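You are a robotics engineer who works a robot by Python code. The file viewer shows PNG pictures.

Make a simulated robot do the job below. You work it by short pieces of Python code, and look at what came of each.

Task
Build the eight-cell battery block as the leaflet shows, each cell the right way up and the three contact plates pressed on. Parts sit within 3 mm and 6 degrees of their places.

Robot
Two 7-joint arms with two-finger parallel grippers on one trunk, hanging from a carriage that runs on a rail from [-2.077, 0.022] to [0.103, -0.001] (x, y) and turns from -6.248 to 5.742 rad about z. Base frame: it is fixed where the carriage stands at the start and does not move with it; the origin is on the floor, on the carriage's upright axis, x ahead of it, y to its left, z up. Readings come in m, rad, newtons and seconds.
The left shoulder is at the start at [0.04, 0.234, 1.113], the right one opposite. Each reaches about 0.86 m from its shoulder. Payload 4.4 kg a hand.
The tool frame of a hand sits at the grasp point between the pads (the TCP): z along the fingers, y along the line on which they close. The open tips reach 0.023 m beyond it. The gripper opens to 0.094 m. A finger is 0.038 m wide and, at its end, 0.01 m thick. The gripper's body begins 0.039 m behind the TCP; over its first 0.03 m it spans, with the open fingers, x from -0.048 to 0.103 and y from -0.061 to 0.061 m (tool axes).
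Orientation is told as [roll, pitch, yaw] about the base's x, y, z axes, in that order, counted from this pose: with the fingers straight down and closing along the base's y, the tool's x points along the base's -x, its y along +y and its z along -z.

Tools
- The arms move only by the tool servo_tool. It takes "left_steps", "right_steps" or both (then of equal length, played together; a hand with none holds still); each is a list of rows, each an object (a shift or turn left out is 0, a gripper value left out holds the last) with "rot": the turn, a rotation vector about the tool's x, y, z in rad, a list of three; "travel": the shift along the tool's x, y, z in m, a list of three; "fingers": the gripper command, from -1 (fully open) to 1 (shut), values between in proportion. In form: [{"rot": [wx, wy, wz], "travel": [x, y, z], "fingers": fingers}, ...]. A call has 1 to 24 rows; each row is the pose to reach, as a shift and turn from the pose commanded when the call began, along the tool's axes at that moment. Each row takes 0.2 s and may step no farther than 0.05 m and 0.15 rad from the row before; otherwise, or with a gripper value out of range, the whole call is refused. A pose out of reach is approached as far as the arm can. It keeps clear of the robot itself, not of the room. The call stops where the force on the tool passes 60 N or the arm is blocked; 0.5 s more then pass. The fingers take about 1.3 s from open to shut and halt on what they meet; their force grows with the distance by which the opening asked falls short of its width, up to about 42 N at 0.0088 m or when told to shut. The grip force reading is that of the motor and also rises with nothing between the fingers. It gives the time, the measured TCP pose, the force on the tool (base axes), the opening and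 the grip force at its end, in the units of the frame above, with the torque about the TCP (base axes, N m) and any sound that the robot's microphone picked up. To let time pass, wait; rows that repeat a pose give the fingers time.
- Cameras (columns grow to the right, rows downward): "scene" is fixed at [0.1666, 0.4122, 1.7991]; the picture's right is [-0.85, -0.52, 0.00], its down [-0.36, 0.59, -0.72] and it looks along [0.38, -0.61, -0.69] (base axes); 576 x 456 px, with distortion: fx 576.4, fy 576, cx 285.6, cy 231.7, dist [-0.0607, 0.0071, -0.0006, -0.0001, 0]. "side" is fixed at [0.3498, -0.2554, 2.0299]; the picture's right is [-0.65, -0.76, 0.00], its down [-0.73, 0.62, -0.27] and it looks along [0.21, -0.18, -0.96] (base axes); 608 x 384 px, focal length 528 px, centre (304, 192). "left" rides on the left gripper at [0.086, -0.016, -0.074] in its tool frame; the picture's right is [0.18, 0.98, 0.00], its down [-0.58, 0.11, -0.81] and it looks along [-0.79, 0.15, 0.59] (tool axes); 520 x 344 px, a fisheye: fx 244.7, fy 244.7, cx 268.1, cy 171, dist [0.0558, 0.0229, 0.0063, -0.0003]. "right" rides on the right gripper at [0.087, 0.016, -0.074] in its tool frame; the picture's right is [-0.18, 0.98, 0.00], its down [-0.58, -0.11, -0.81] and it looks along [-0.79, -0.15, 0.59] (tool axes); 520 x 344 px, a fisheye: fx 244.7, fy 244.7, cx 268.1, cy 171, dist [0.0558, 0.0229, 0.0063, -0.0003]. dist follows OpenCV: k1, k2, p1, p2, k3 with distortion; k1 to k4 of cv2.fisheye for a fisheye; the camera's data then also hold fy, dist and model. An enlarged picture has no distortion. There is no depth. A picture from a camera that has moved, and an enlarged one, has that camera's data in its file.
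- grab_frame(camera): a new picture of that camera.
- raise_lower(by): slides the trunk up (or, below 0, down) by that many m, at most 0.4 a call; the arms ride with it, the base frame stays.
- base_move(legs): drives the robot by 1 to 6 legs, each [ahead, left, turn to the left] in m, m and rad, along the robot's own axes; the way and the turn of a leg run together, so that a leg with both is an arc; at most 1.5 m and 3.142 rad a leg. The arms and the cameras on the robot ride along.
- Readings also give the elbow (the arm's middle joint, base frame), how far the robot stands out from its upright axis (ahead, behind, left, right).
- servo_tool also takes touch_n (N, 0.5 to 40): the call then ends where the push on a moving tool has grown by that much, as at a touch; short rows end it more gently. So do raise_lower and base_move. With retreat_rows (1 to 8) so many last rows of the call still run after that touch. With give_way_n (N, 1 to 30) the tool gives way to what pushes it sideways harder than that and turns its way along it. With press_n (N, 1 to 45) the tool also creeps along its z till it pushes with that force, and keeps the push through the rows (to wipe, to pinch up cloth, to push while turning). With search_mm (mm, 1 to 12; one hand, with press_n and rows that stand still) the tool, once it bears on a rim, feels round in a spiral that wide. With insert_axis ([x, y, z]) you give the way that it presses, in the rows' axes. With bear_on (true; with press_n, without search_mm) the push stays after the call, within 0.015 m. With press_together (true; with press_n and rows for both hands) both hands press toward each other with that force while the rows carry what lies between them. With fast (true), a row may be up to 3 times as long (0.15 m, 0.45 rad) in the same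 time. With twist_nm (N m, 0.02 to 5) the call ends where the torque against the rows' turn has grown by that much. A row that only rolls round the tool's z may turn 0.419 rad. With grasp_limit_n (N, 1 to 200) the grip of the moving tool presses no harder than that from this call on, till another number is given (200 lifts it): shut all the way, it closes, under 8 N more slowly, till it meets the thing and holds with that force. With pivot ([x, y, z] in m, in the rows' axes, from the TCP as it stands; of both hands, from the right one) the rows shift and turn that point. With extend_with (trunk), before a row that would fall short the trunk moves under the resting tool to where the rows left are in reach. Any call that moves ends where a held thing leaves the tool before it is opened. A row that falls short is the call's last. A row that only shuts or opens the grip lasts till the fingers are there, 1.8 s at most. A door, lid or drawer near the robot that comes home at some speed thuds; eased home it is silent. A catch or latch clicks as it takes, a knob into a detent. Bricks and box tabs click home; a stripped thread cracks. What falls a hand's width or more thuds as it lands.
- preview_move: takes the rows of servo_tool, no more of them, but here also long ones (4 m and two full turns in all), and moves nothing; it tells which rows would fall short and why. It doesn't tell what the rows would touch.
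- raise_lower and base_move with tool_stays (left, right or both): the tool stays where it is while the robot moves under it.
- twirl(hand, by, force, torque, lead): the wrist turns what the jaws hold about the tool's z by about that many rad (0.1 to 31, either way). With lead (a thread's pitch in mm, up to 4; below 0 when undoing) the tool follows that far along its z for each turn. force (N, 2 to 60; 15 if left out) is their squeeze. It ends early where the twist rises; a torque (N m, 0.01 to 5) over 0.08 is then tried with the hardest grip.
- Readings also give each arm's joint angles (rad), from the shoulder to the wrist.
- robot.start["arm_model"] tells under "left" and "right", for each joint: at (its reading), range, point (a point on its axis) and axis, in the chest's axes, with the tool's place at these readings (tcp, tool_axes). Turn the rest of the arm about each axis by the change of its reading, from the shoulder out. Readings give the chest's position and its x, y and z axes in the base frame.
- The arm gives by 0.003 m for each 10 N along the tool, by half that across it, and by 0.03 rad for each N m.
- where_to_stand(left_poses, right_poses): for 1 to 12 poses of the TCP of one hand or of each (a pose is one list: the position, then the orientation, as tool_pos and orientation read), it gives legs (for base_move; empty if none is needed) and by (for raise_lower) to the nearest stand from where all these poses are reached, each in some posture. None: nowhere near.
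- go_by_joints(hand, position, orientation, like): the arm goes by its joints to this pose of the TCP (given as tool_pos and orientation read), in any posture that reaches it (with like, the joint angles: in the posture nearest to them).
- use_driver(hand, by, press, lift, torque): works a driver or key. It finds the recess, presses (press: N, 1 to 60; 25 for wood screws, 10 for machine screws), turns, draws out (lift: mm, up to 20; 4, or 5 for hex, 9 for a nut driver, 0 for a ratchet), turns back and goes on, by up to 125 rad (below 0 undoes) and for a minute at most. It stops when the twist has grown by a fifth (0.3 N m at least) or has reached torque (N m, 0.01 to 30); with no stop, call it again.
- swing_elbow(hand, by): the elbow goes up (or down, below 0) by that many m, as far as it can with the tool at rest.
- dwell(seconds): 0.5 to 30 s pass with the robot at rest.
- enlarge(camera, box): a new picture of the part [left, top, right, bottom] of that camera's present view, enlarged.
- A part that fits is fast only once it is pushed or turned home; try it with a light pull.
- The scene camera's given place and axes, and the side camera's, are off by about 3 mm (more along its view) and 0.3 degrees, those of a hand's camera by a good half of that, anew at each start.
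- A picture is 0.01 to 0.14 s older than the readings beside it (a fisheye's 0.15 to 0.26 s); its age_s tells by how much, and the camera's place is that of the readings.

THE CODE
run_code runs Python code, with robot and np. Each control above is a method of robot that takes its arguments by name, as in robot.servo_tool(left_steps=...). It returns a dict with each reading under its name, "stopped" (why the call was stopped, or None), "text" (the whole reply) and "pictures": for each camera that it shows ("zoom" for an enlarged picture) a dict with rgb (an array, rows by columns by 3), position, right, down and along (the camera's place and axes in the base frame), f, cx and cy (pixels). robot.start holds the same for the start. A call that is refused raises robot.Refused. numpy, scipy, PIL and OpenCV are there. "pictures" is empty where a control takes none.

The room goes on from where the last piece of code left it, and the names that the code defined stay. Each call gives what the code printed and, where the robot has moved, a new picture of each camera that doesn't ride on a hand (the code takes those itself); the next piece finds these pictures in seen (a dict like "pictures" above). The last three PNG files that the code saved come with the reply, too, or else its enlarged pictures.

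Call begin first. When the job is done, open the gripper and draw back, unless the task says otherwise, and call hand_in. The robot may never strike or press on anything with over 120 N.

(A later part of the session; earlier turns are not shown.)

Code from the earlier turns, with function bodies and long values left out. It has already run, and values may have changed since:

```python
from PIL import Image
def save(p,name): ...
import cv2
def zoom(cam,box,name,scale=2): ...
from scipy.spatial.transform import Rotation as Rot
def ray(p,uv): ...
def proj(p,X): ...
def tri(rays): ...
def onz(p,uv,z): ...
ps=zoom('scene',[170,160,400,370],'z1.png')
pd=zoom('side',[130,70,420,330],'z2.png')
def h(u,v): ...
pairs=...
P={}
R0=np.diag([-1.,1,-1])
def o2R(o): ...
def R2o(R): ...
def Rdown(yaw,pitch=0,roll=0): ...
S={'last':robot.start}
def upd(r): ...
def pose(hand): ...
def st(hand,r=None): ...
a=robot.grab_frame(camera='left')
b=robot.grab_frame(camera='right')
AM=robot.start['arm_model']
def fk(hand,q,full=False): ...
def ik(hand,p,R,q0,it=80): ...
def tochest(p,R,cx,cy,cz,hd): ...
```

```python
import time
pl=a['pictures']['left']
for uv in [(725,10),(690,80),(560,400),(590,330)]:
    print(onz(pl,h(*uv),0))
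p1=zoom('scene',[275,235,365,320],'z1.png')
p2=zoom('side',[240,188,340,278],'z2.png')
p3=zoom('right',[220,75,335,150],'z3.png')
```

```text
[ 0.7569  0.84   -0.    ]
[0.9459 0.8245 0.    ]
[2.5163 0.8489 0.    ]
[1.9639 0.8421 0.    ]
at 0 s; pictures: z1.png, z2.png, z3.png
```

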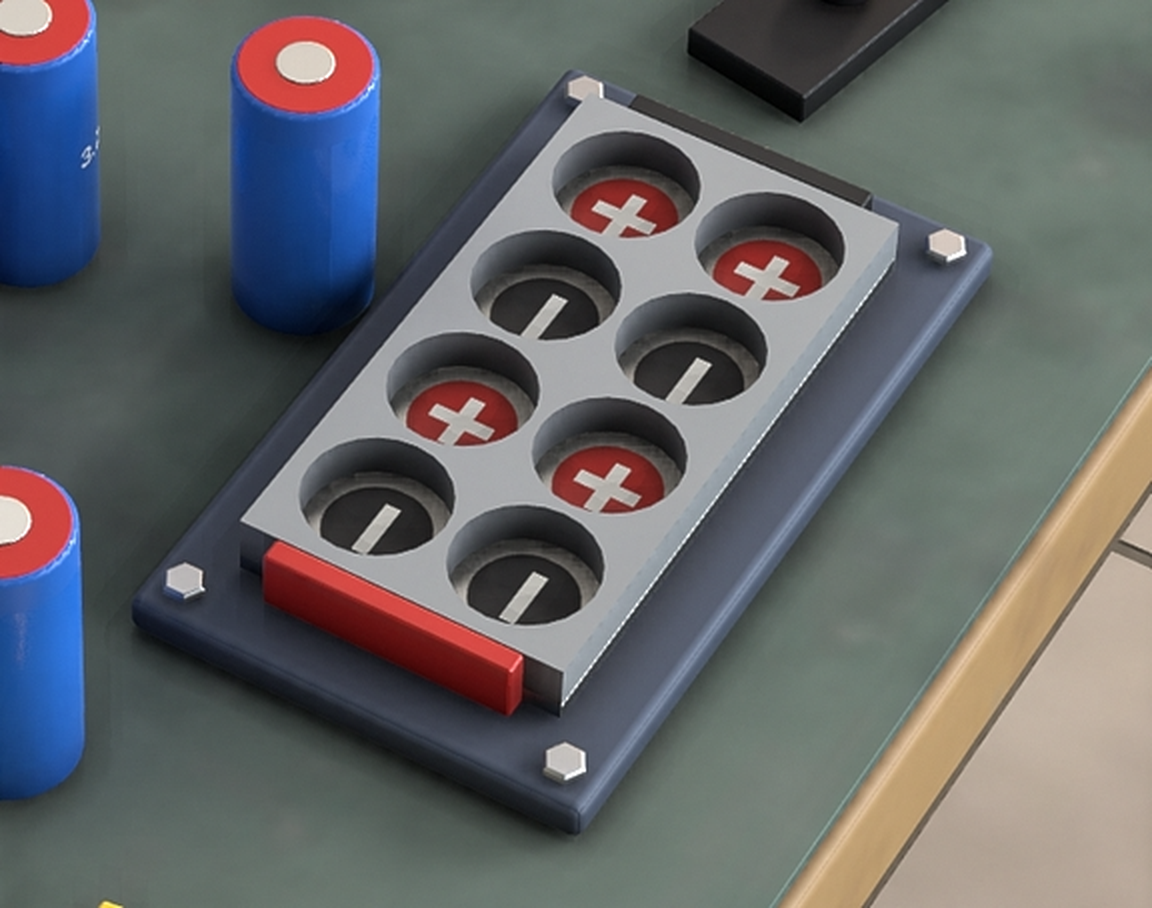

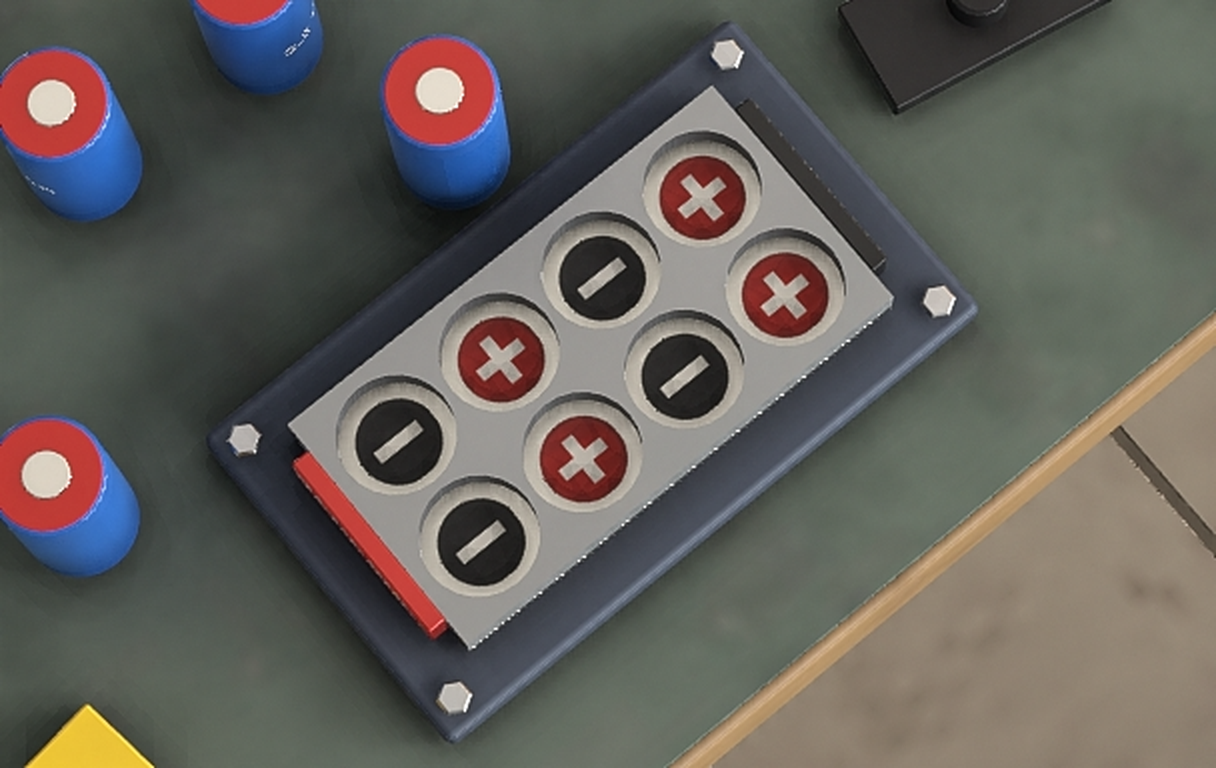

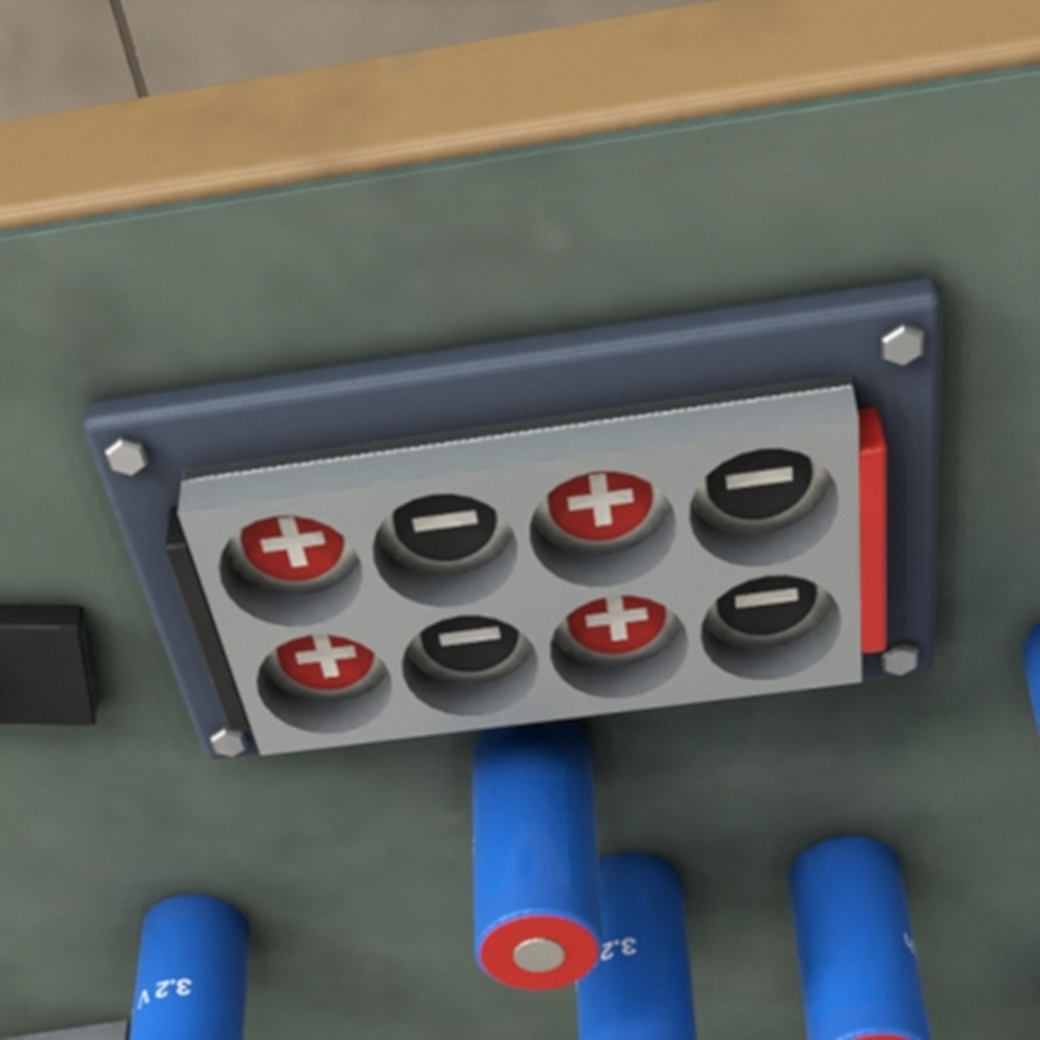

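```python
obs={'kA':((241,520),(289,424),(862,682)),'kB':((562,673),(470,645),(858,418)),'kC':((897,220),(893,297),(180,513)),'kD':((591,92),(713,86),(260,755)),
'b1':((183,579),(244,438),(900,661)),'b2':((565,760),(454,697),(903,346)),'b3':((946,244),(939,300),(126,458)),
'f1f':((378,529),(398,441),(767,598)),'f1n':((523,597),(480,542),(759,478)),'f2f':((462,420),(500,359),(617,618)),'f2n':((607,486),(583,458),(601,500)),
'f4f':((625,216),(702,197),(326,657)),'f4n':((766,278),(785,294),(293,544)),'c7':((305,62),(440,90),(539,956))}
for k,o in obs.items():
    rs=[ray(p,h(*uv)) for p,uv in zip((p1,p2,p3),o)]
    X,e=tri(rs); X2,_=tri(rs[:2]); X3,_=tri(rs[1:]); P[k]=X; print(k,X,np.round(e,4),X2,X3)
zt=0.822
print('pocket dia',np.linalg.norm(onz(p1,h(299,497),zt)-onz(p1,h(455,497),zt)))
print('cell dia',np.linalg.norm(onz(p1,h(231,66),0.867)-onz(p1,h(381,66),0.867)))
```

```text
kA [ 0.6034 -0.3146  0.8209] [0.0007 0.0006 0.0006] [ 0.6031 -0.3139  0.8227] [ 0.6035 -0.3145  0.82  ]
kB [ 0.5254 -0.3139  0.8204] [0.0012 0.0008 0.0008] [ 0.5251 -0.313   0.8227] [ 0.5252 -0.3138  0.8192]
kC [ 0.524  -0.4641  0.8208] [0.0021 0.0016 0.0018] [ 0.5236 -0.4616  0.8251] [ 0.5233 -0.4641  0.8195]
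kD [ 0.6019 -0.4653  0.8201] [0.0012 0.0015 0.0015] [ 0.6013 -0.4632  0.8228] [ 0.601  -0.4652  0.8205]
b1 [ 0.6111 -0.3037  0.8079] [0.0008 0.0009 0.0008] [ 0.6105 -0.3026  0.8104] [ 0.6114 -0.3034  0.8065]
b2 [ 0.5184 -0.3027  0.8082] [0.0012 0.0011 0.0012] [ 0.5182 -0.3015  0.8115] [ 0.5192 -0.3022  0.8049]
b3 [ 0.5168 -0.4756  0.8073] [0.0016 0.0016 0.0017] [ 0.5165 -0.4732  0.8111] [ 0.5162 -0.4756  0.8064]
f1f [ 0.5823 -0.3354  0.81  ] [0.0008 0.001  0.0009] [ 0.5818 -0.3342  0.8127] [ 0.5829 -0.3352  0.8081]
f1n [ 0.5464 -0.335   0.8098] [0.0012 0.0013 0.0012] [ 0.5459 -0.3335  0.8134] [ 0.5469 -0.3348  0.8075]
f2f [ 0.5821 -0.3715  0.8101] [0.001  0.0012 0.0011] [ 0.5815 -0.37    0.8133] [ 0.5824 -0.3714  0.8085]
f2n [ 0.5461 -0.3712  0.8099] [0.0013 0.0012 0.0012] [ 0.5457 -0.3696  0.8135] [ 0.5463 -0.3711  0.8078]
f4f [ 0.5813 -0.4438  0.8101] [0.0009 0.0013 0.0013] [ 0.5808 -0.442   0.8128] [ 0.5809 -0.4438  0.8098]
f4n [ 0.5455 -0.4436  0.8097] [0.0013 0.0014 0.0014] [ 0.545  -0.4416  0.813 ] [ 0.5449 -0.4435  0.8092]
c7 [ 0.639  -0.4005  0.8657] [0.0008 0.0011 0.001 ] [ 0.6385 -0.3992  0.8672] [ 0.6382 -0.4005  0.8663]
pocket dia 0.03284947034443493
cell dia 0.03229302423601574
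at 0 s; pictures: none, as the robot has not moved
```

```python
def fw(w): return float(np.clip(1-w/0.047,-1,1))
def rows_to(hand,wps,v=0.03,w=0.12,fingers=None,n=None):
    """wps: list of (p,R); returns absolute interpolated poses"""
    p0,Rc=pose(hand); out=[]; pa,Ra=p0,Rc
    for p,R in wps:
        p=pa if p is None else np.array(p,float); R=Ra if R is None else R
        rv=Rot.from_matrix(Ra.T@R).as_rotvec()
        k=n or max(1,int(np.ceil(max(np.linalg.norm(p-pa)/v,np.linalg.norm(rv)/w))))
        for i in range(1,k+1):
            out.append((pa+(p-pa)*i/k,Ra@Rot.from_rotvec(rv*i/k).as_matrix()))
        pa,Ra=p,R
    return out
def rel(hand,poses,fingers=None,base=None):
    p0,Rc=base or pose(hand); rows=[]
    for p,R in poses:
        d={'travel':(Rc.T@(p-p0)).tolist(),'rot':Rot.from_matrix(Rc.T@R).as_rotvec().tolist()}
        if fingers is not None: d['fingers']=fingers
        rows.append(d)
    return rows
def path(hand,wps,v=0.03,w=0.12,fingers=None,quiet=False,**kw):
    ps=rows_to(hand,wps,v,w)
    while ps:
        ch,ps=ps[:24],ps[24:]
        r=upd(robot.servo_tool(**{hand+'_steps':rel(hand,ch,fingers)},**kw))
        if r['stopped']: print('STOPPED',r['stopped']); break
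    if not quiet: st(hand)
    return r
def goto(hand,p=None,R=None,**kw): return path(hand,[(p,R)],**kw)
def fine(hand,p,R,tolp=0.00025,tolr=0.002,it=3,quiet=False):
    for i in range(it):
        pc,Rc=pose(hand)
        if np.linalg.norm(pc-p)<tolp and np.linalg.norm(Rot.from_matrix(Rc.T@R).as_rotvec())<tolr: break
        r=goto(hand,p,R,quiet=True)
        if r['stopped']: break
    if not quiet: st(hand)
def prev(hand,wps):
    r=robot.preview_move(**{hand+'_steps':rel(hand,[(np.array(p,float),R) for p,R in wps])}); print(r['text']); return r
def grip(hand,f,quiet=False,**kw):
    r=upd(robot.servo_tool(**{hand+'_steps':[{'fingers':f}]},**kw))
    if not quiet: st(hand)
    return r
prev('left',[([0.42,0.36,1.13],Rdown(0))])
r=goto('left',[0.42,0.36,1.13],Rdown(0))
print(r['text']); print(r['pictures'].keys())
r=upd(robot.base_move(legs=[[0.1,0,0]])); print(r['text'])
```

```text
every row is in reach
left t 2.1 pos [0.4194 0.3604 1.1303] ori [-0.001 -0.003  0.   ] F [0.4, 0.2, 0.3] T [0.0, -0.01, -0.01] w 0.0937 gf 0.0 stop None
t: 2.1
left_tool_pos: [0.4194, 0.3604, 1.1303]
left_orientation: [-0.001, -0.003, 0.0]
left_ft_force: [0.4, 0.2, 0.3]
left_torque: [0.0, -0.01, -0.01]
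left_gripper_width: 0.0937
left_gripper_force: 0.0
left_joint angles: [2.271, 1.173, -1.881, 1.981, 1.946, -1.775, 0.806]
left_elbow: [0.1781, 0.5691, 1.2143]
right_tool_pos: [0.3169, -0.3702, 1.1191]
right_orientation: [-0.003, 0.0, 0.002]
right_ft_force: [-0.3, 0.8, 0.4]
right_torque: [0.03, -0.01, 0.02]
right_gripper_width: 0.0939
right_gripper_force: 0.0
right_joint angles: [1.593, 1.379, -0.988, 2.279, 1.997, -2.016, 0.998]
right_elbow: [0.1383, -0.5972, 1.1283]
left joints allow a turn about the tool's z of: [3.84, -2.269]
trunk travel left (down, up): [-0.25, 0.52]
robot x, y, heading: [0.0028, -0.0005, -0.001]
stands out: [0.473, 0.094, 0.644, 0.672]
chest position: [0.0001, 0.0006, 1.1095]
chest axes: [[1.0, -0.0001, 0.0], [0.0001, 1.0, 0.0], [0.0, 0.0, 1.0]]
dict_keys([])
t: 3.6
left_tool_pos: [0.5192, 0.3592, 1.1306]
left_orientation: [-0.001, -0.001, 0.002]
left_ft_force: [0.5, 0.7, -0.4]
left_torque: [0.0, 0.05, -0.01]
left_gripper_width: 0.0937
left_gripper_force: 0.0
left_joint angles: [2.269, 1.171, -1.881, 1.979, 1.948, -1.775, 0.805]
left_elbow: [0.2773, 0.5677, 1.2147]
right_tool_pos: [0.4169, -0.3708, 1.1191]
right_orientation: [-0.003, -0.002, 0.004]
right_ft_force: [-0.4, -0.4, 0.8]
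right_torque: [0.02, 0.0, -0.03]
right_gripper_width: 0.0939
right_gripper_force: 0.1
right_joint angles: [1.593, 1.379, -0.988, 2.279, 1.997, -2.016, 0.998]
right_elbow: [0.2366, -0.5974, 1.1312]
trunk travel left (down, up): [-0.248, 0.522]
robot x, y, heading: [0.0998, -0.0022, 0.005]
stands out: [0.474, 0.094, 0.644, 0.672]
chest position: [0.1008, -0.0009, 1.1107]
chest axes: [[1.0, 0.001, 0.0008], [-0.001, 1.0, 0.0001], [-0.0008, -0.0001, 1.0]]
at 4 s; pictures: scene, side
```

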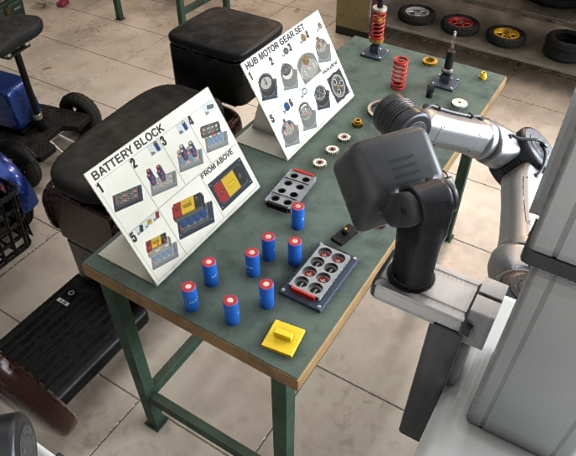

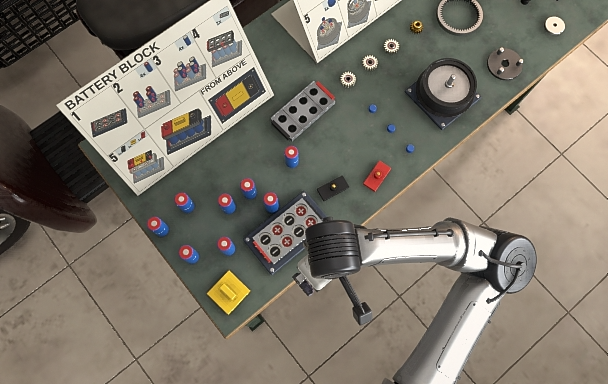

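```python
prev('right',[([0.55,-0.39,0.94],Rdown(0)),([0.694,-0.508,0.94],Rdown(0)),([0.694,-0.508,0.865],Rdown(0)),([0.703,-0.318,0.94],Rdown(0)),([0.703,-0.318,0.865],Rdown(0))])
r=goto('right',[0.55,-0.39,0.94],Rdown(0)); print(r['text'])
def grab(cam,name=None,scale=2):
    p=robot.grab_frame(camera=cam)['pictures'][cam]
    if name:
        im=Image.fromarray(p['rgb']); im.resize((im.width*scale,im.height*scale),Image.LANCZOS).save(name)
    return p
g=grab('right','r.png')
def look(cam,pts,name=None,margin=8,scale=2,g=None):
    g=g or grab(cam)
    uv=proj(g,pts); H,W=g['rgb'].shape[:2]
    box=[max(0,uv[:,0].min()-margin),max(0,uv[:,1].min()-margin),min(W,uv[:,0].max()+margin),min(H,uv[:,1].max()+margin)]
    p=robot.enlarge(camera=cam,box=[int(round(x)) for x in box])['pictures']['zoom']
    if cam in('left','right'): p['tool']=pose(cam)
    p['cam']=cam
    if name:
        im=Image.fromarray(p['rgb']); im.resize((im.width*scale,im.height*scale),Image.LANCZOS).save(name)
    return p
HC=[P[k] for k in ['kA','kB','kC','kD']]
z=look('right',HC,'z1.png',g=g)
print({k:v for k,v in z.items() if k!='rgb'})
print({k:v for k,v in g.items() if k!='rgb'})
```

```text
every row is in reach
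right t 5.8 pos [ 0.5484 -0.3899  0.9411] ori [-0.003  0.002  0.004] F [-0.4, 0.3, -0.4] T [0.03, 0.02, -0.02] w 0.0939 gf 0.1 stop None
t: 5.8
left_tool_pos: [0.5182, 0.3586, 1.1299]
left_orientation: [0.0, 0.0, -0.001]
left_ft_force: [-0.3, -0.9, 0.1]
left_torque: [-0.01, 0.04, 0.01]
left_gripper_width: 0.0937
left_gripper_force: 0.2
left_joint angles: [2.269, 1.171, -1.881, 1.979, 1.948, -1.775, 0.805]
left_elbow: [0.2773, 0.5677, 1.2147]
right_tool_pos: [0.5484, -0.3899, 0.9411]
right_orientation: [-0.003, 0.002, 0.004]
right_ft_force: [-0.4, 0.3, -0.4]
right_torque: [0.03, 0.02, -0.02]
right_gripper_width: 0.0939
right_gripper_force: 0.1
right_joint angles: [1.234, 1.241, -1.187, 1.986, 1.497, -1.674, 0.719]
right_elbow: [0.2868, -0.5813, 1.0719]
right joints allow a turn about the tool's z of: [2.269, -3.665]
trunk travel left (down, up): [-0.248, 0.522]
robot x, y, heading: [0.1, -0.0022, 0.005]
stands out: [0.503, 0.094, 0.643, 0.655]
chest position: [0.0993, -0.0022, 1.1113]
chest axes: [[1.0, 0.001, -0.0001], [-0.001, 1.0, -0.0001], [0.0001, 0.0001, 1.0]]
{'position': array([ 0.4609, -0.3734,  1.0152]), 'right': array([ 0.1813,  0.9835, -0.0013]), 'down': array([ 0.5825, -0.1063,  0.8059]), 'along': array([ 0.7924, -0.1469, -0.5921]), 'f': 522.1, 'cx': 261.5, 'cy': 541.7, 'age_s': 0.23, 'tool': (array([ 0.5484, -0.3899,  0.9411]), array([[-1.   , -0.004, -0.002],
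       [-0.004,  1.   , -0.003],
       [ 0.002, -0.003, -1.   ]])), 'cam': 'right'}
{'position': array([ 0.4609, -0.3734,  1.0152]), 'right': array([ 0.1813,  0.9835, -0.0013]), 'down': array([ 0.5825, -0.1063,  0.8059]), 'along': array([ 0.7924, -0.1469, -0.5921]), 'f': 244.7, 'cx': 268.1, 'cy': 171.0, 'fy': 244.7, 'dist': array([ 0.0558,  0.0229,  0.0063, -0.0003]), 'model': 'fisheye', 'age_s': 0.23}
at 6 s; pictures: scene, side, r.png, z1.png
```

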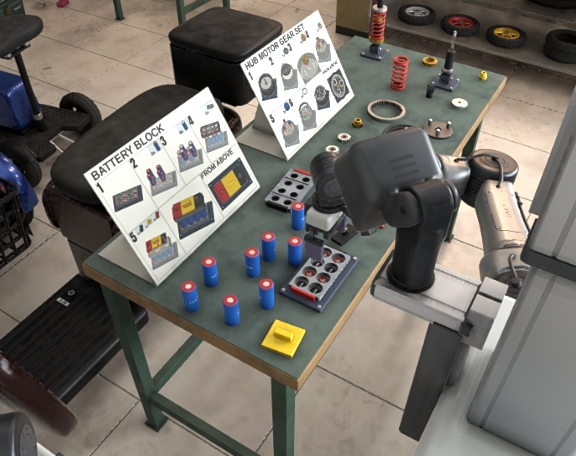

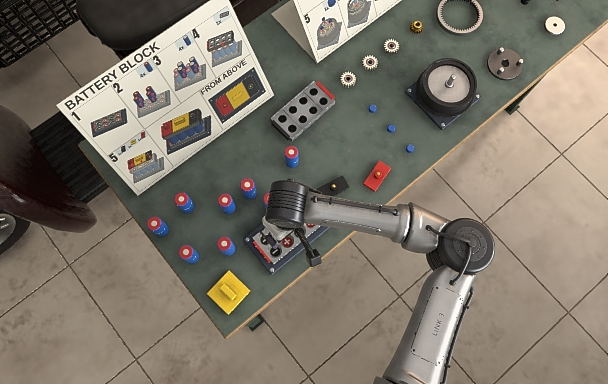

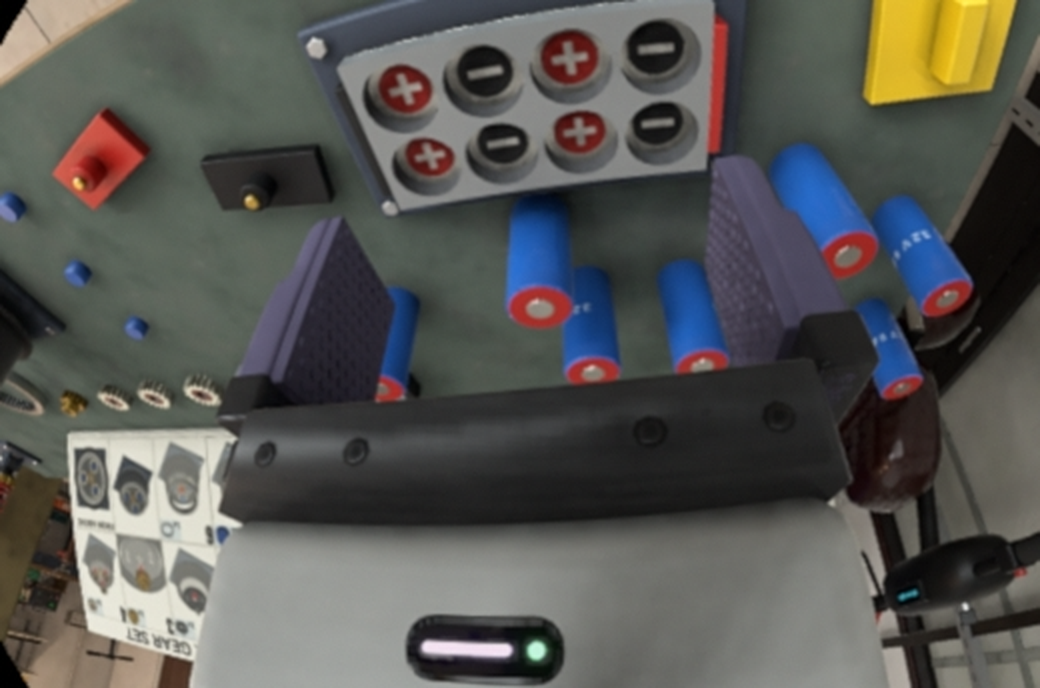

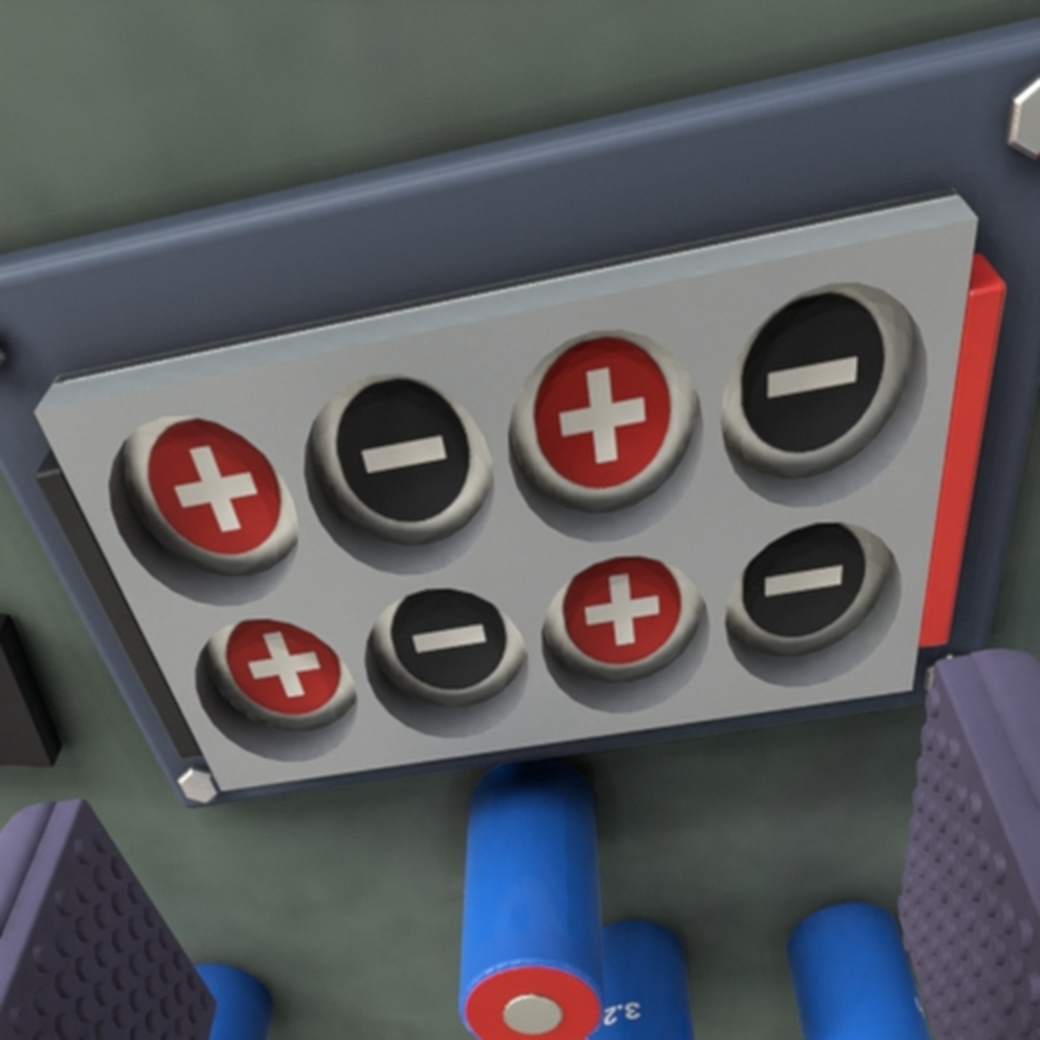

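```python
HP=dict(x=0.5637,y=-0.3894,yaw=-0.0085,ztop=0.8207,zlab=0.8100)
def pocket(col,row,z=None):
    # col 0..3 from the red end (+y), row 0 near (small x), 1 far
    c,s=np.cos(HP['yaw']),np.sin(HP['yaw']); a=(row-0.5)*0.036; b=(1.5-col)*0.036
    return np.array([HP['x']+c*a-s*b,HP['y']+s*a+c*b,HP['zlab'] if z is None else z])
def rect(p,c,half,res,ax=None):
    n=int(2*half/res)+1; g=(np.arange(n)-(n-1)/2)*res
    ex,ey=ax if ax is not None else (np.array([1.,0,0]),np.array([0,1.,0]))
    X=np.array(c)[None,None]+g[None,:,None]*ex+g[::-1][:,None,None]*ey
    uv=proj(p,X.reshape(-1,3)).reshape(n,n,2).astype(np.float32)
    return cv2.remap(p['rgb'],uv[...,0],uv[...,1],cv2.INTER_CUBIC,borderValue=(0,0,0)),X
def blob(p,c,half=0.016,res=0.0001,amin=50,amax=150):
    im,X=rect(p,c,half,res); g=im[...,1].astype(float); n=len(g)
    m=g[n//2-25:n//2+25,n//2-25:n//2+25]
    hi=np.percentile(m,90); lo=np.percentile(g[n//2-100:n//2+100,n//2-100:n//2+100],10)
    if hi-lo<40: return None
    k,lab,stt,cen=cv2.connectedComponentsWithStats((g>(hi+lo)/2).astype(np.uint8))
    best=None
    for i in range(1,k):
        A=stt[i,4]*res*res*1e6; d=np.linalg.norm(cen[i]-(n-1)/2)*res
        if amin<A<amax and d<0.006 and (best is None or d<best[0]): best=(d,i,A)
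    if not best: return None
    Xc=X[lab==best[1]].mean(0); return proj(p,Xc)[0],best[2],Xc
cal=[z]
for c in range(4):
    for rw in range(2): print(c,rw,blob(z,pocket(c,rw),amin=30),pocket(c,rw))
hc=np.array([HP['x'],HP['y'],0])
for yaw,pitch,back,zz in [(0.8,0,0.03,0.94),(1.57,0,0.04,0.95),(2.3,0,0.02,0.96),(0.8,0.35,0.0,0.96),(0,0.4,-0.01,0.95),(-0.8,0,0.02,0.94),(-1.57,0,0.04,0.95),(-0.6,0.3,0.0,0.97),(0,0,0.04,0.92)]:
    p=hc-back*np.array([np.cos(yaw),np.sin(yaw),0]); p[2]=zz
    r=goto('right',p,Rdown(yaw,pitch))
    if r['stopped']: break
    time.sleep(0.3)
    cal.append(look('right',HC,None,margin=14))
Image.fromarray(np.vstack([np.hstack([c['rgb'] for c in cal[1+3*i:4+3*i]]) for i in range(3)])).save('z1.png')
```

```text
0 0 None [ 0.5462 -0.3352  0.81  ]
0 1 (array([401.4013, 290.0227]), np.float64(66.56000000000002), array([ 0.5781, -0.3383,  0.81  ])) [ 0.5822 -0.3356  0.81  ]
1 0 (array([300.9671, 208.2463]), np.float64(98.33000000000001), array([ 0.5414, -0.3743,  0.81  ])) [ 0.5459 -0.3712  0.81  ]
1 1 (array([310.7032, 305.0488]), np.float64(99.31000000000002), array([ 0.5778, -0.3747,  0.81  ])) [ 0.5819 -0.3716  0.81  ]
2 0 None [ 0.5455 -0.4072  0.81  ]
2 1 None [ 0.5815 -0.4076  0.81  ]
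3 0 (array([107.6016, 244.7178]), np.float64(106.56000000000002), array([ 0.5406, -0.4469,  0.81  ])) [ 0.5452 -0.4432  0.81  ]
3 1 (array([141.7337, 332.4608]), np.float64(109.49), array([ 0.577 , -0.4474,  0.81  ])) [ 0.5812 -0.4436  0.81  ]
right t 7.5 pos [ 0.5438 -0.4096  0.9395] ori [ 0.    -0.002  0.796] F [-0.4, -0.2, 0.4] T [0.03, -0.02, -0.04] w 0.0939 gf 0.0 stop None
right t 9.4 pos [ 0.5653 -0.4294  0.9497] ori [ 0.007 -0.001  1.573] F [-0.1, -0.4, 0.3] T [-0.01, -0.01, 0.0] w 0.0939 gf 0.0 stop None
right t 11.3 pos [ 0.575  -0.4053  0.9598] ori [-0.003 -0.001  2.295] F [-0.1, -0.7, -0.8] T [0.0, 0.0, -0.03] w 0.0939 gf 0.1 stop None
right t 14.7 pos [ 0.5644 -0.3902  0.9603] ori [-0.007  0.346  0.8  ] F [-0.4, 0.1, -0.3] T [0.0, 0.0, 0.0] w 0.0939 gf 0.1 stop None
right t 16.6 pos [ 0.5728 -0.3884  0.9495] ori [-0.002  0.405 -0.008] F [0.3, 0.5, 0.0] T [0.02, 0.0, -0.01] w 0.0939 gf 0.1 stop None
right t 18.7 pos [ 0.5498 -0.3746  0.9412] ori [ 0.004  0.004 -0.792] F [0.0, -0.6, 0.2] T [0.06, 0.01, 0.0] w 0.0939 gf 0.1 stop None
right t 20.5 pos [ 0.5653 -0.3504  0.9494] ori [ 0.002  0.002 -1.579] F [0.2, -0.5, 0.3] T [0.0, 0.0, 0.02] w 0.0939 gf 0.1 stop None
right t 22.7 pos [ 0.5629 -0.3896  0.9695] ori [-0.006  0.299 -0.592] F [-0.7, -0.1, -0.1] T [-0.01, -0.01, 0.0] w 0.0939 gf 0.0 stop None
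right t 24.4 pos [ 0.5248 -0.3883  0.9207] ori [ 0.    -0.007 -0.005] F [-0.3, 0.3, 0.7] T [-0.02, -0.01, -0.04] w 0.0939 gf 0.0 stop None
at 24 s; pictures: scene, side, z1.png
```

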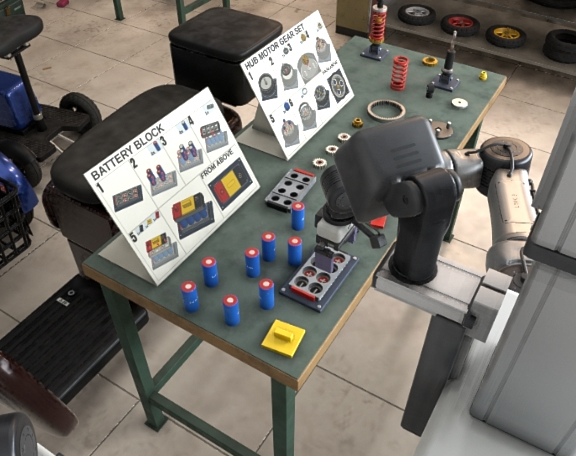

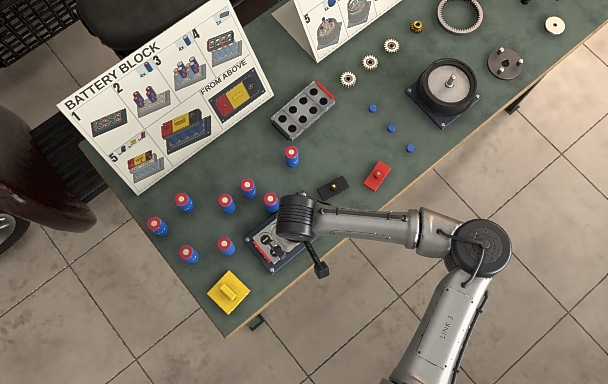

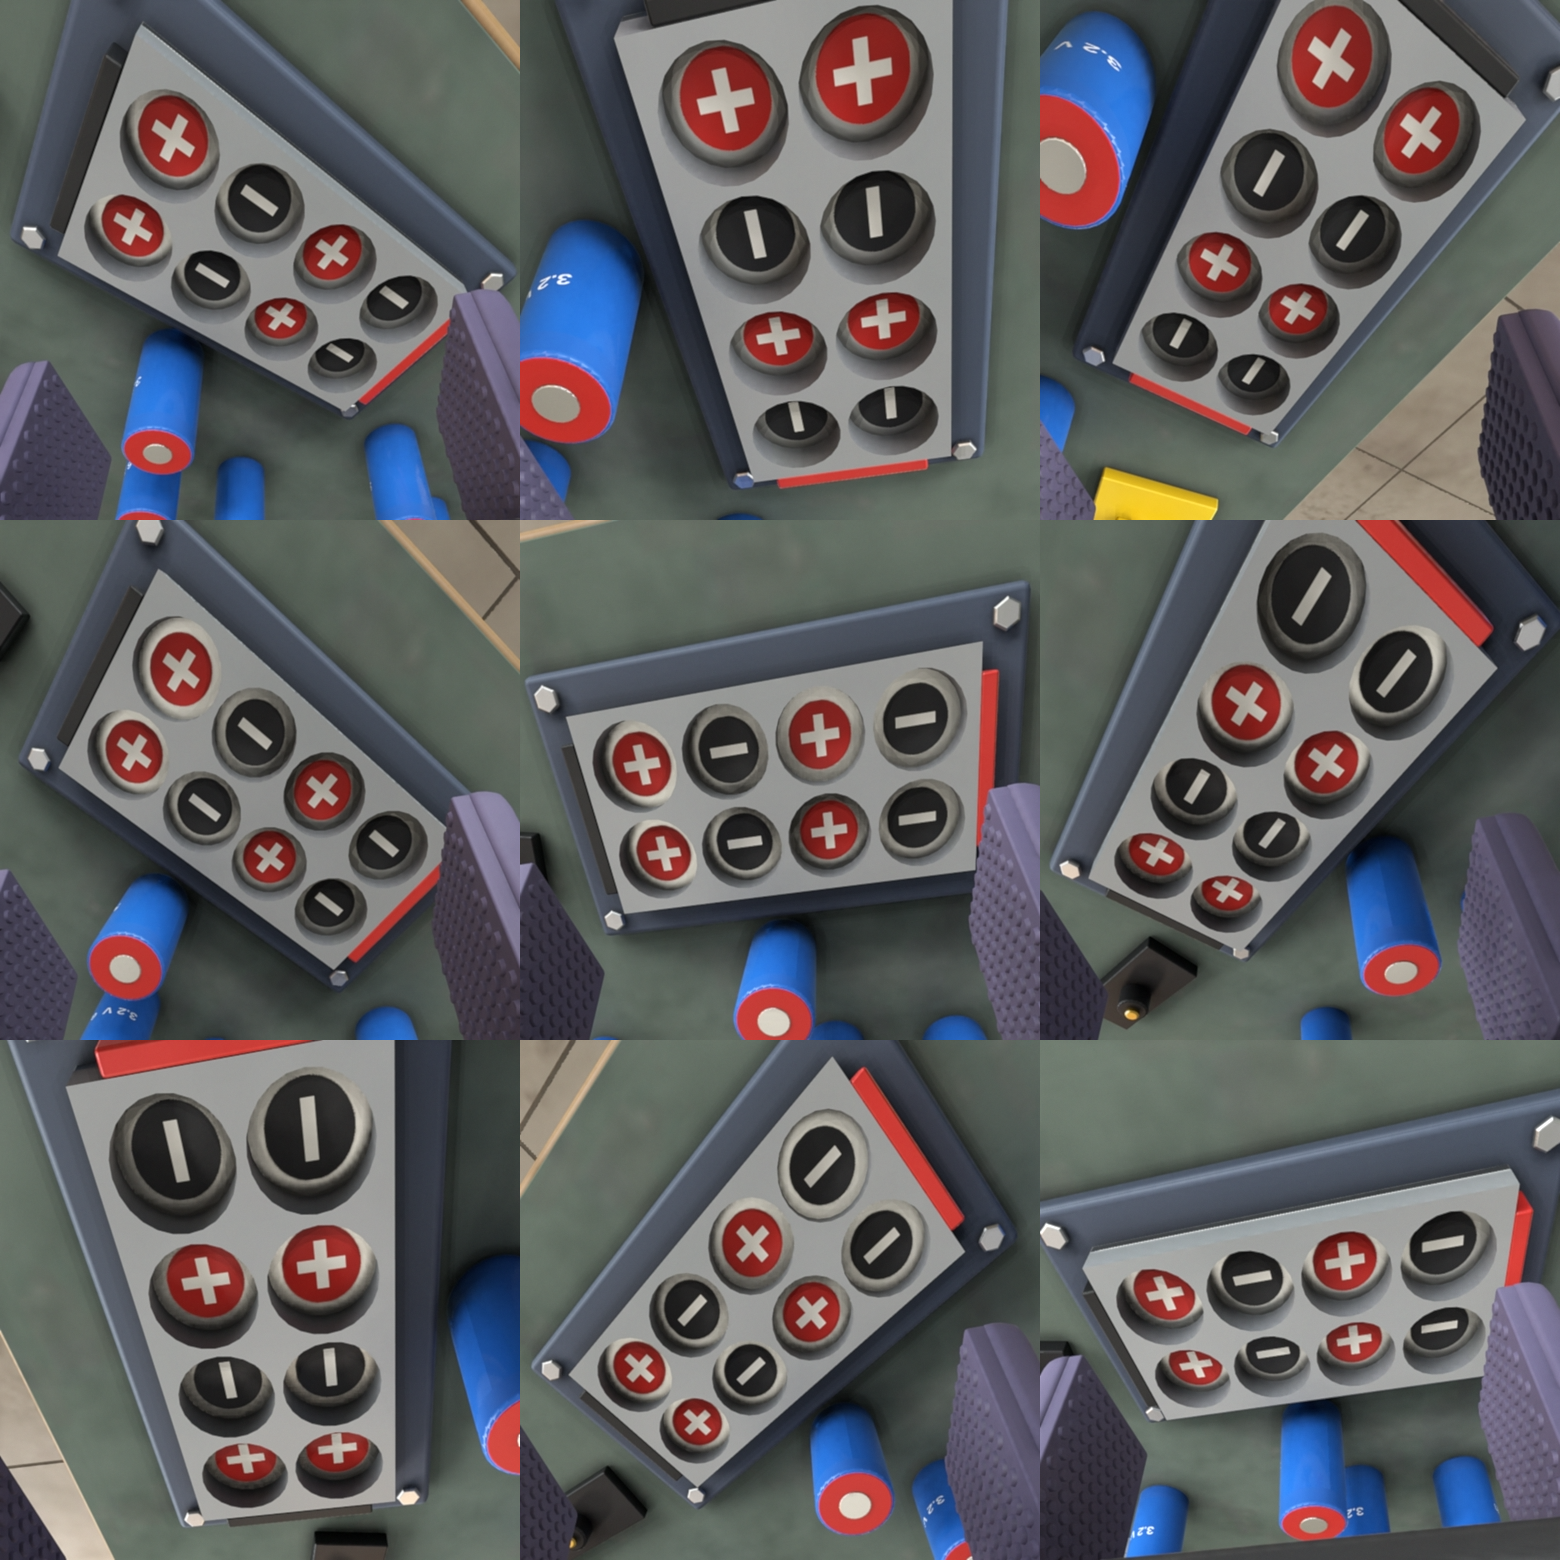

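```python
from scipy.optimize import least_squares
def blob(p,c,half=0.02,res=0.0001,amin=50,amax=150,dmax=0.011):
    im,X=rect(p,c,half,res); g=im[...,1].astype(float); n=len(g)
    m=g[n//2-70:n//2+70,n//2-70:n//2+70]
    hi=np.percentile(m,92); lo=np.percentile(m,15)
    if hi-lo<40: return None
    k,lab,stt,cen=cv2.connectedComponentsWithStats((g>(hi+lo)/2).astype(np.uint8))
    best=None
    for i in range(1,k):
        A=stt[i,4]*res*res*1e6; d=np.linalg.norm(cen[i]-(n-1)/2)*res
        if amin<A<amax and d<dmax and max(stt[i,2],stt[i,3])*res<0.019 and (best is None or d<best[0]): best=(d,i,A)
    if not best: return None
    Xc=X[lab==best[1]].mean(0); return proj(p,Xc)[0],best[2],Xc
def detect(p):
    out={}
    for c in range(4):
        for rw in range(2):
            b=blob(p,pocket(c,rw),amin=(55 if c%2==0 else 88),amax=(80 if c%2==0 else 125))
            if b: out[(c,rw)]=b[0]
    return out
D=[detect(p) for p in cal]
for p,d in zip(cal,D):
    print(len(d),np.mean([onz(p,uv,HP['zlab'])-pocket(*k) for k,uv in d.items()],0)*1000)
# nominal camera in tool frame
for p in cal[:3]:
    pt,Rt=p['tool']; print(Rt.T@(p['position']-pt),(Rt.T@np.array([p['right'],p['down'],p['along']]).T).T.ravel())
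```

```text
8 [-4.3706 -3.2351  0.    ]
8 [-4.7209 -0.7606  0.    ]
7 [-3.8143  1.2123  0.    ]
8 [-5.2349 -0.0117  0.    ]
8 [-3.1809  0.3476  0.    ]
8 [-4.4571 -0.2888  0.    ]
8 [-4.1765 -1.5528  0.    ]
6 [-5.9444  0.7239  0.    ]
8 [-6.0362 -1.772   0.    ]
8 [-1.644  -0.4158  0.    ]
[ 0.0876  0.0166 -0.074 ] [-0.1852  0.9828 -0.002  -0.5805 -0.111  -0.8067 -0.793  -0.1483  0.591 ]
[ 0.0862  0.0175 -0.0743] [-0.184   0.9829 -0.0006 -0.5827 -0.1097 -0.8052 -0.7916 -0.1478  0.5929]
[ 0.0859  0.0167 -0.0754] [-0.1845  0.9828  0.0002 -0.5796 -0.1087 -0.8077 -0.7938 -0.1492  0.5897]
at 24 s; pictures: none, as the robot has not moved
```

```python
def camR(p):
    M=np.array([p['right'],p['down'],p['along']]).T; return Rot.from_matrix(M).as_matrix()
# nominal mount = mean of readings
def mount(pics):
    ts=[];Rs=[]
    for p in pics:
        pt,Rt=p['tool']; ts.append(Rt.T@(p['position']-pt)); Rs.append(Rt.T@camR(p))
    return np.mean(ts,0),Rot.from_matrix(np.array(Rs)).mean().as_matrix(),np.std(ts,0)
MN={}; t_,R_,sd=mount(cal); MN['right']=(t_,R_); print(t_,sd)
def toolest(p):
    # average of the tool reading and the one implied by the camera reading
    t_,R_=MN[p['cam']]; pt,Rt=p['tool']; R2=camR(p)@R_.T
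    Rm=Rot.from_matrix(np.array([Rt,R2])).mean().as_matrix()
    p2=p['position']-Rm@t_
    return (pt+p2)/2,Rm
def withpose(p,pos,R):
    q=dict(p); q['position']=pos; q['right'],q['down'],q['along']=R[:,0],R[:,1],R[:,2]; return q
def hpt(hp,k):
    c,s=np.cos(hp[3]),np.sin(hp[3]); a=(k[1]-0.5)*0.036; b=(1.5-k[0])*0.036
    return np.array([hp[0]+c*a-s*b,hp[1]+s*a+c*b,hp[2]])
def bundle(pics,D,hand,hp0,hprior=None):
    TE=[toolest(p) for p in pics]; t_,R_=MN[hand]
    def res(x):
        hp=x[:4]; tc=t_+x[4:7]; Rc=Rot.from_rotvec(x[7:10]).as_matrix()@R_; out=[x[4:7]/0.002,x[7:10]/0.003]
        if hprior is not None: out.append((hp-hp0)/hprior)
        for i,(p,d) in enumerate(zip(pics,D)):
            e=x[10+6*i:16+6*i]; pt,Rt=TE[i]; pt=pt+e[:3]; Rt=Rot.from_rotvec(e[3:]).as_matrix()@Rt
            q=withpose(p,pt+Rt@tc,Rt@Rc)
            ks=list(d); out.append(((proj(q,[hpt(hp,k) for k in ks])-np.array([d[k] for k in ks]))/0.3).ravel())
            out+= [e[:3]/0.0004,e[3:]/0.0015]
        return np.concatenate(out)
    x0=np.r_[hp0,np.zeros(6+6*len(pics))]
    s=least_squares(res,x0,x_scale=1e-3,loss='soft_l1',f_scale=2)
    cov=np.linalg.inv(s.jac.T@s.jac); return s,np.sqrt(np.diag(cov))
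s,sd=bundle(cal,D,'right',np.array([0.5595,-0.390,0.81,-0.0085]))
print(s.x[:10],sd[:10]*1000,np.sqrt(np.mean(s.fun**2)))
print(s.x[10:].reshape(-1,6)*1000)
```

```text
[ 0.0867  0.0169 -0.0746] [0.0009 0.0008 0.0005]
[ 0.5593 -0.3903  0.8123 -0.0082 -0.0009  0.0008 -0.0002  0.0018  0.0023  0.0015] [0.2054 0.1975 0.9441 3.0916 0.3358 0.4593 0.9662 1.3987 1.4321 2.9461] 2.538230976187058
[[  0.1038   1.6033   0.0114   1.0458  -0.1295   2.0356]
 [  0.2742   0.4941   0.0154   1.2977  -0.4875 -25.9768]
 [ -0.0702  -0.0927  -0.2608  -0.3249   0.1051  -4.7741]
 [  0.6749   0.1127  -0.041   -0.0655  -0.9363   0.8494]
 [ -0.4573  -0.2011  -1.2115  -0.8098   0.8091   1.2212]
 [  0.2638  -0.1686   1.2673  -0.7661  -0.3739  14.5996]
 [ -0.2332  -0.2111  -0.2942  -0.5546   0.5127   1.3555]
 [ -0.4217  -0.9398   0.0291  -0.781    1.1888  39.635 ]
 [  1.0533   0.5117   0.6423   0.7884  -1.8285 -19.7712]
 [ -1.4635  -0.4829  -0.0005   0.3791   2.3226  -6.1884]]
at 24 s; pictures: none, as the robot has not moved
```

```python
print(s.status,s.nfev)
hp0=np.array([0.5593,-0.3903,0.8115,-0.0082])
def pnp(p,d,hp):
    ks=list(d); X=np.array([hpt(hp,k) for k in ks]); U=np.array([d[k] for k in ks]); R=camR(p)
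    f=lambda e:(proj(withpose(p,p['position']+e[:3],Rot.from_rotvec(e[3:]).as_matrix()@R),X)-U).ravel()
    s=least_squares(f,np.zeros(6),x_scale=1e-3); return s
for p,d in zip(cal,D):
    q=pnp(p,d,hp0); print(q.x*1000,np.round(np.abs(q.fun).max(),2),R2o(p['tool'][1]),p['f'])
```

```text
2 25
[ 1.4878  1.8425 -0.1401  0.2357  3.0949  2.6182] 0.18 [-0.003  0.002  0.004] 522.1
[ -1.4724   4.1979  -0.2799  -4.9615  -2.9228 -30.048 ] 0.19 [ 0.    -0.002  0.796] 497.3
[-2.0028  0.4158 -1.4016 -3.087  -3.5001 -6.7818] 0.14 [ 0.007 -0.001  1.573] 707.7
[-0.2564  1.0707 -0.3464 -4.2717 -2.0398  0.139 ] 0.13 [-0.003 -0.001  2.295] 584.4
[-0.7774  0.275  -2.0547 -4.6295 -1.0931  1.036 ] 0.15 [-0.007  0.346  0.8  ] 542.2
[ 0.2212 -0.7963  0.5599 -1.7787  1.3526 15.3764] 0.12 [-0.002  0.405 -0.008] 558.2
[ 1.0397 -0.1563 -0.94   -1.3955  2.8194  0.2651] 0.16 [ 0.004  0.004 -0.792] 535.3
[-2.4215 -1.7675 -0.3995  0.1337  2.2256 39.4539] 0.09 [ 0.002  0.002 -1.579] 695.1
[  2.6318   2.7262  -0.7238  -5.4153  -1.7283 -22.8672] 0.13 [-0.006  0.299 -0.592] 563.5
[  1.4172   0.8737   0.4145  -1.6537  12.176  -10.5803] 0.2 [-0.    -0.007 -0.005] 507.3
at 24 s; pictures: none, as the robot has not moved
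```

```python
def dwell(t=0.5): return upd(robot.dwell(seconds=t))
HP.update(x=0.5593,y=-0.3903,zlab=0.8112,ztop=0.822)
cal=[]; hc=np.array([HP['x'],HP['y'],0]); log=[]
for yaw,pitch,back,zz in [(0,0,0.03,0.925),(-0.8,0,0.02,0.94),(-1.57,0,0.02,0.95),(-0.8,0.4,-0.01,0.96),(0,0.45,-0.02,0.94),(0.8,0.35,0.0,0.96),(1.57,0,0.02,0.95),(2.6,0,0.02,0.96),(0.8,0,0.03,0.94),(0,0,0.02,0.94)]:
    p=hc-back*np.array([np.cos(yaw),np.sin(yaw),0]); p[2]=zz
    r=goto('right',p,Rdown(yaw,pitch),quiet=True)
    if r['stopped']: break
    a1=np.r_[r['right_tool_pos'],r['right_orientation']]
    r=dwell(0.6); a2=np.r_[r['right_tool_pos'],r['right_orientation']]
    print(a1,(a2-a1)*1000)
    cal.append(look('right',HC,None,margin=14))
D=[detect(p) for p in cal]
for p,d in zip(cal,D):
    q=pnp(p,d,hp0); print(len(d),q.x*1000,np.round(np.abs(q.fun).max(),2))
t_,R_,sd=mount(cal); MN['right']=(t_,R_); print(t_,sd)
s,sd=bundle(cal,D,'right',hp0)
print(s.x[:10],sd[:10]*1000,np.sqrt(np.mean(s.fun**2)))
print(s.x[10:].reshape(-1,6)*1000)
```

```text
[ 0.53   -0.3899  0.9247  0.003   0.004   0.004 ] [-0.5 -0.1 -0.4 -1.   0.   0. ]
[ 0.5444 -0.3758  0.9411 -0.002  -0.003  -0.803 ] [-0.1 -0.1 -0.1  1.   1.   3. ]
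[ 0.5602 -0.3711  0.9487 -0.004   0.     -1.574 ] [-0.1 -0.1  0.   1.   1.   2. ]
[ 0.5661 -0.3978  0.9599  0.002   0.405  -0.794 ] [ 0.   0.  -0.1  0.  -2.  -3. ]
[ 0.5804 -0.3919  0.9403 -0.003   0.448  -0.007 ] [-1.5  1.8  1.5  1.   0.   1. ]
[ 0.5593 -0.3892  0.9594 -0.005   0.348   0.799 ] [ 0.  -0.1 -0.1  1.  -1.  -3. ]
[ 0.5591 -0.4117  0.9494  0.      0.002   1.575 ] [ 0.3 -0.3 -0.1  2.   5.  -3. ]
[ 0.5755 -0.4002  0.9604  0.001  -0.007   2.602 ] [ 0.  -0.1  0.   0.   0.  -2. ]
[ 0.5373 -0.41    0.9389 -0.002  -0.003   0.799 ] [ 0.1 -0.1  0.  -2.   0.   4. ]
[ 0.5418 -0.3912  0.9413  0.006  -0.002  -0.003 ] [-0.2 -0.2  0.  -1.   0.   3. ]
8 [ 0.0485  0.1596 -0.4351 -2.8194  1.319   0.9475] 0.2
8 [ 0.8515 -0.2296 -0.3748  1.5027  0.9753  2.3005] 0.16
6 [ 1.4211  0.0219 -0.8255  1.2794  1.1747  1.1926] 0.12
8 [ 1.2114  0.0601 -1.9384 -0.2674  1.3782  3.8499] 0.11
8 [ 0.9278  2.1655 -0.4649 -3.4683  0.9921  2.2909] 0.16
8 [ 0.3346  1.7584  0.4806 -3.0827  0.0868  2.5286] 0.12
7 [-1.0955  0.6844  0.3953 -4.987  -1.9032  0.9234] 0.28
8 [-0.3767 -0.0203  0.08   -2.6162 -1.5448  4.6581] 0.15
8 [-1.1336  1.8482 -0.7447 -3.9246 -1.108   0.5202] 0.18
8 [ 0.1989  0.0831 -1.1687 -0.0904  1.5543  2.0801] 0.18
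[ 0.0865  0.0162 -0.0744] [0.0009 0.001  0.0008]
[ 0.5592 -0.3907  0.8139 -0.011  -0.0001  0.0008 -0.0018  0.0007  0.0011  0.0006] [0.1744 0.1685 0.7823 2.8281 0.3037 0.412  0.8187 1.3297 1.3719 2.7699] 0.38470510221068005
[[-0.3422 -0.4857  0.1232 -0.5267  0.3853 -0.8328]
 [ 0.1526 -0.3203 -0.4271  0.08   -0.0395 -0.074 ]
 [ 0.1812  0.2245  0.0444  0.0068 -0.3156 -0.3769]
 [ 0.0701  0.0884 -0.0964  0.1757 -0.1476  0.3485]
 [ 0.1623  0.3861 -0.0112  0.4669 -0.2752  0.392 ]
 [ 0.1498 -0.0596  0.4791 -0.2366 -0.3475  0.4128]
 [-0.3909  0.0967  0.4353  0.2635  0.5792 -0.1077]
 [-0.0312  0.0588 -0.1247 -0.0372 -0.0582  1.0086]
 [ 0.2854  0.0995 -0.1055 -0.3    -0.4714 -0.4324]
 [-0.2923 -0.1349 -0.2608  0.096   0.5626 -0.5771]]
at 50 s; pictures: scene, side, 093_zoom.png, 097_zoom.png, 101_zoom.png
```

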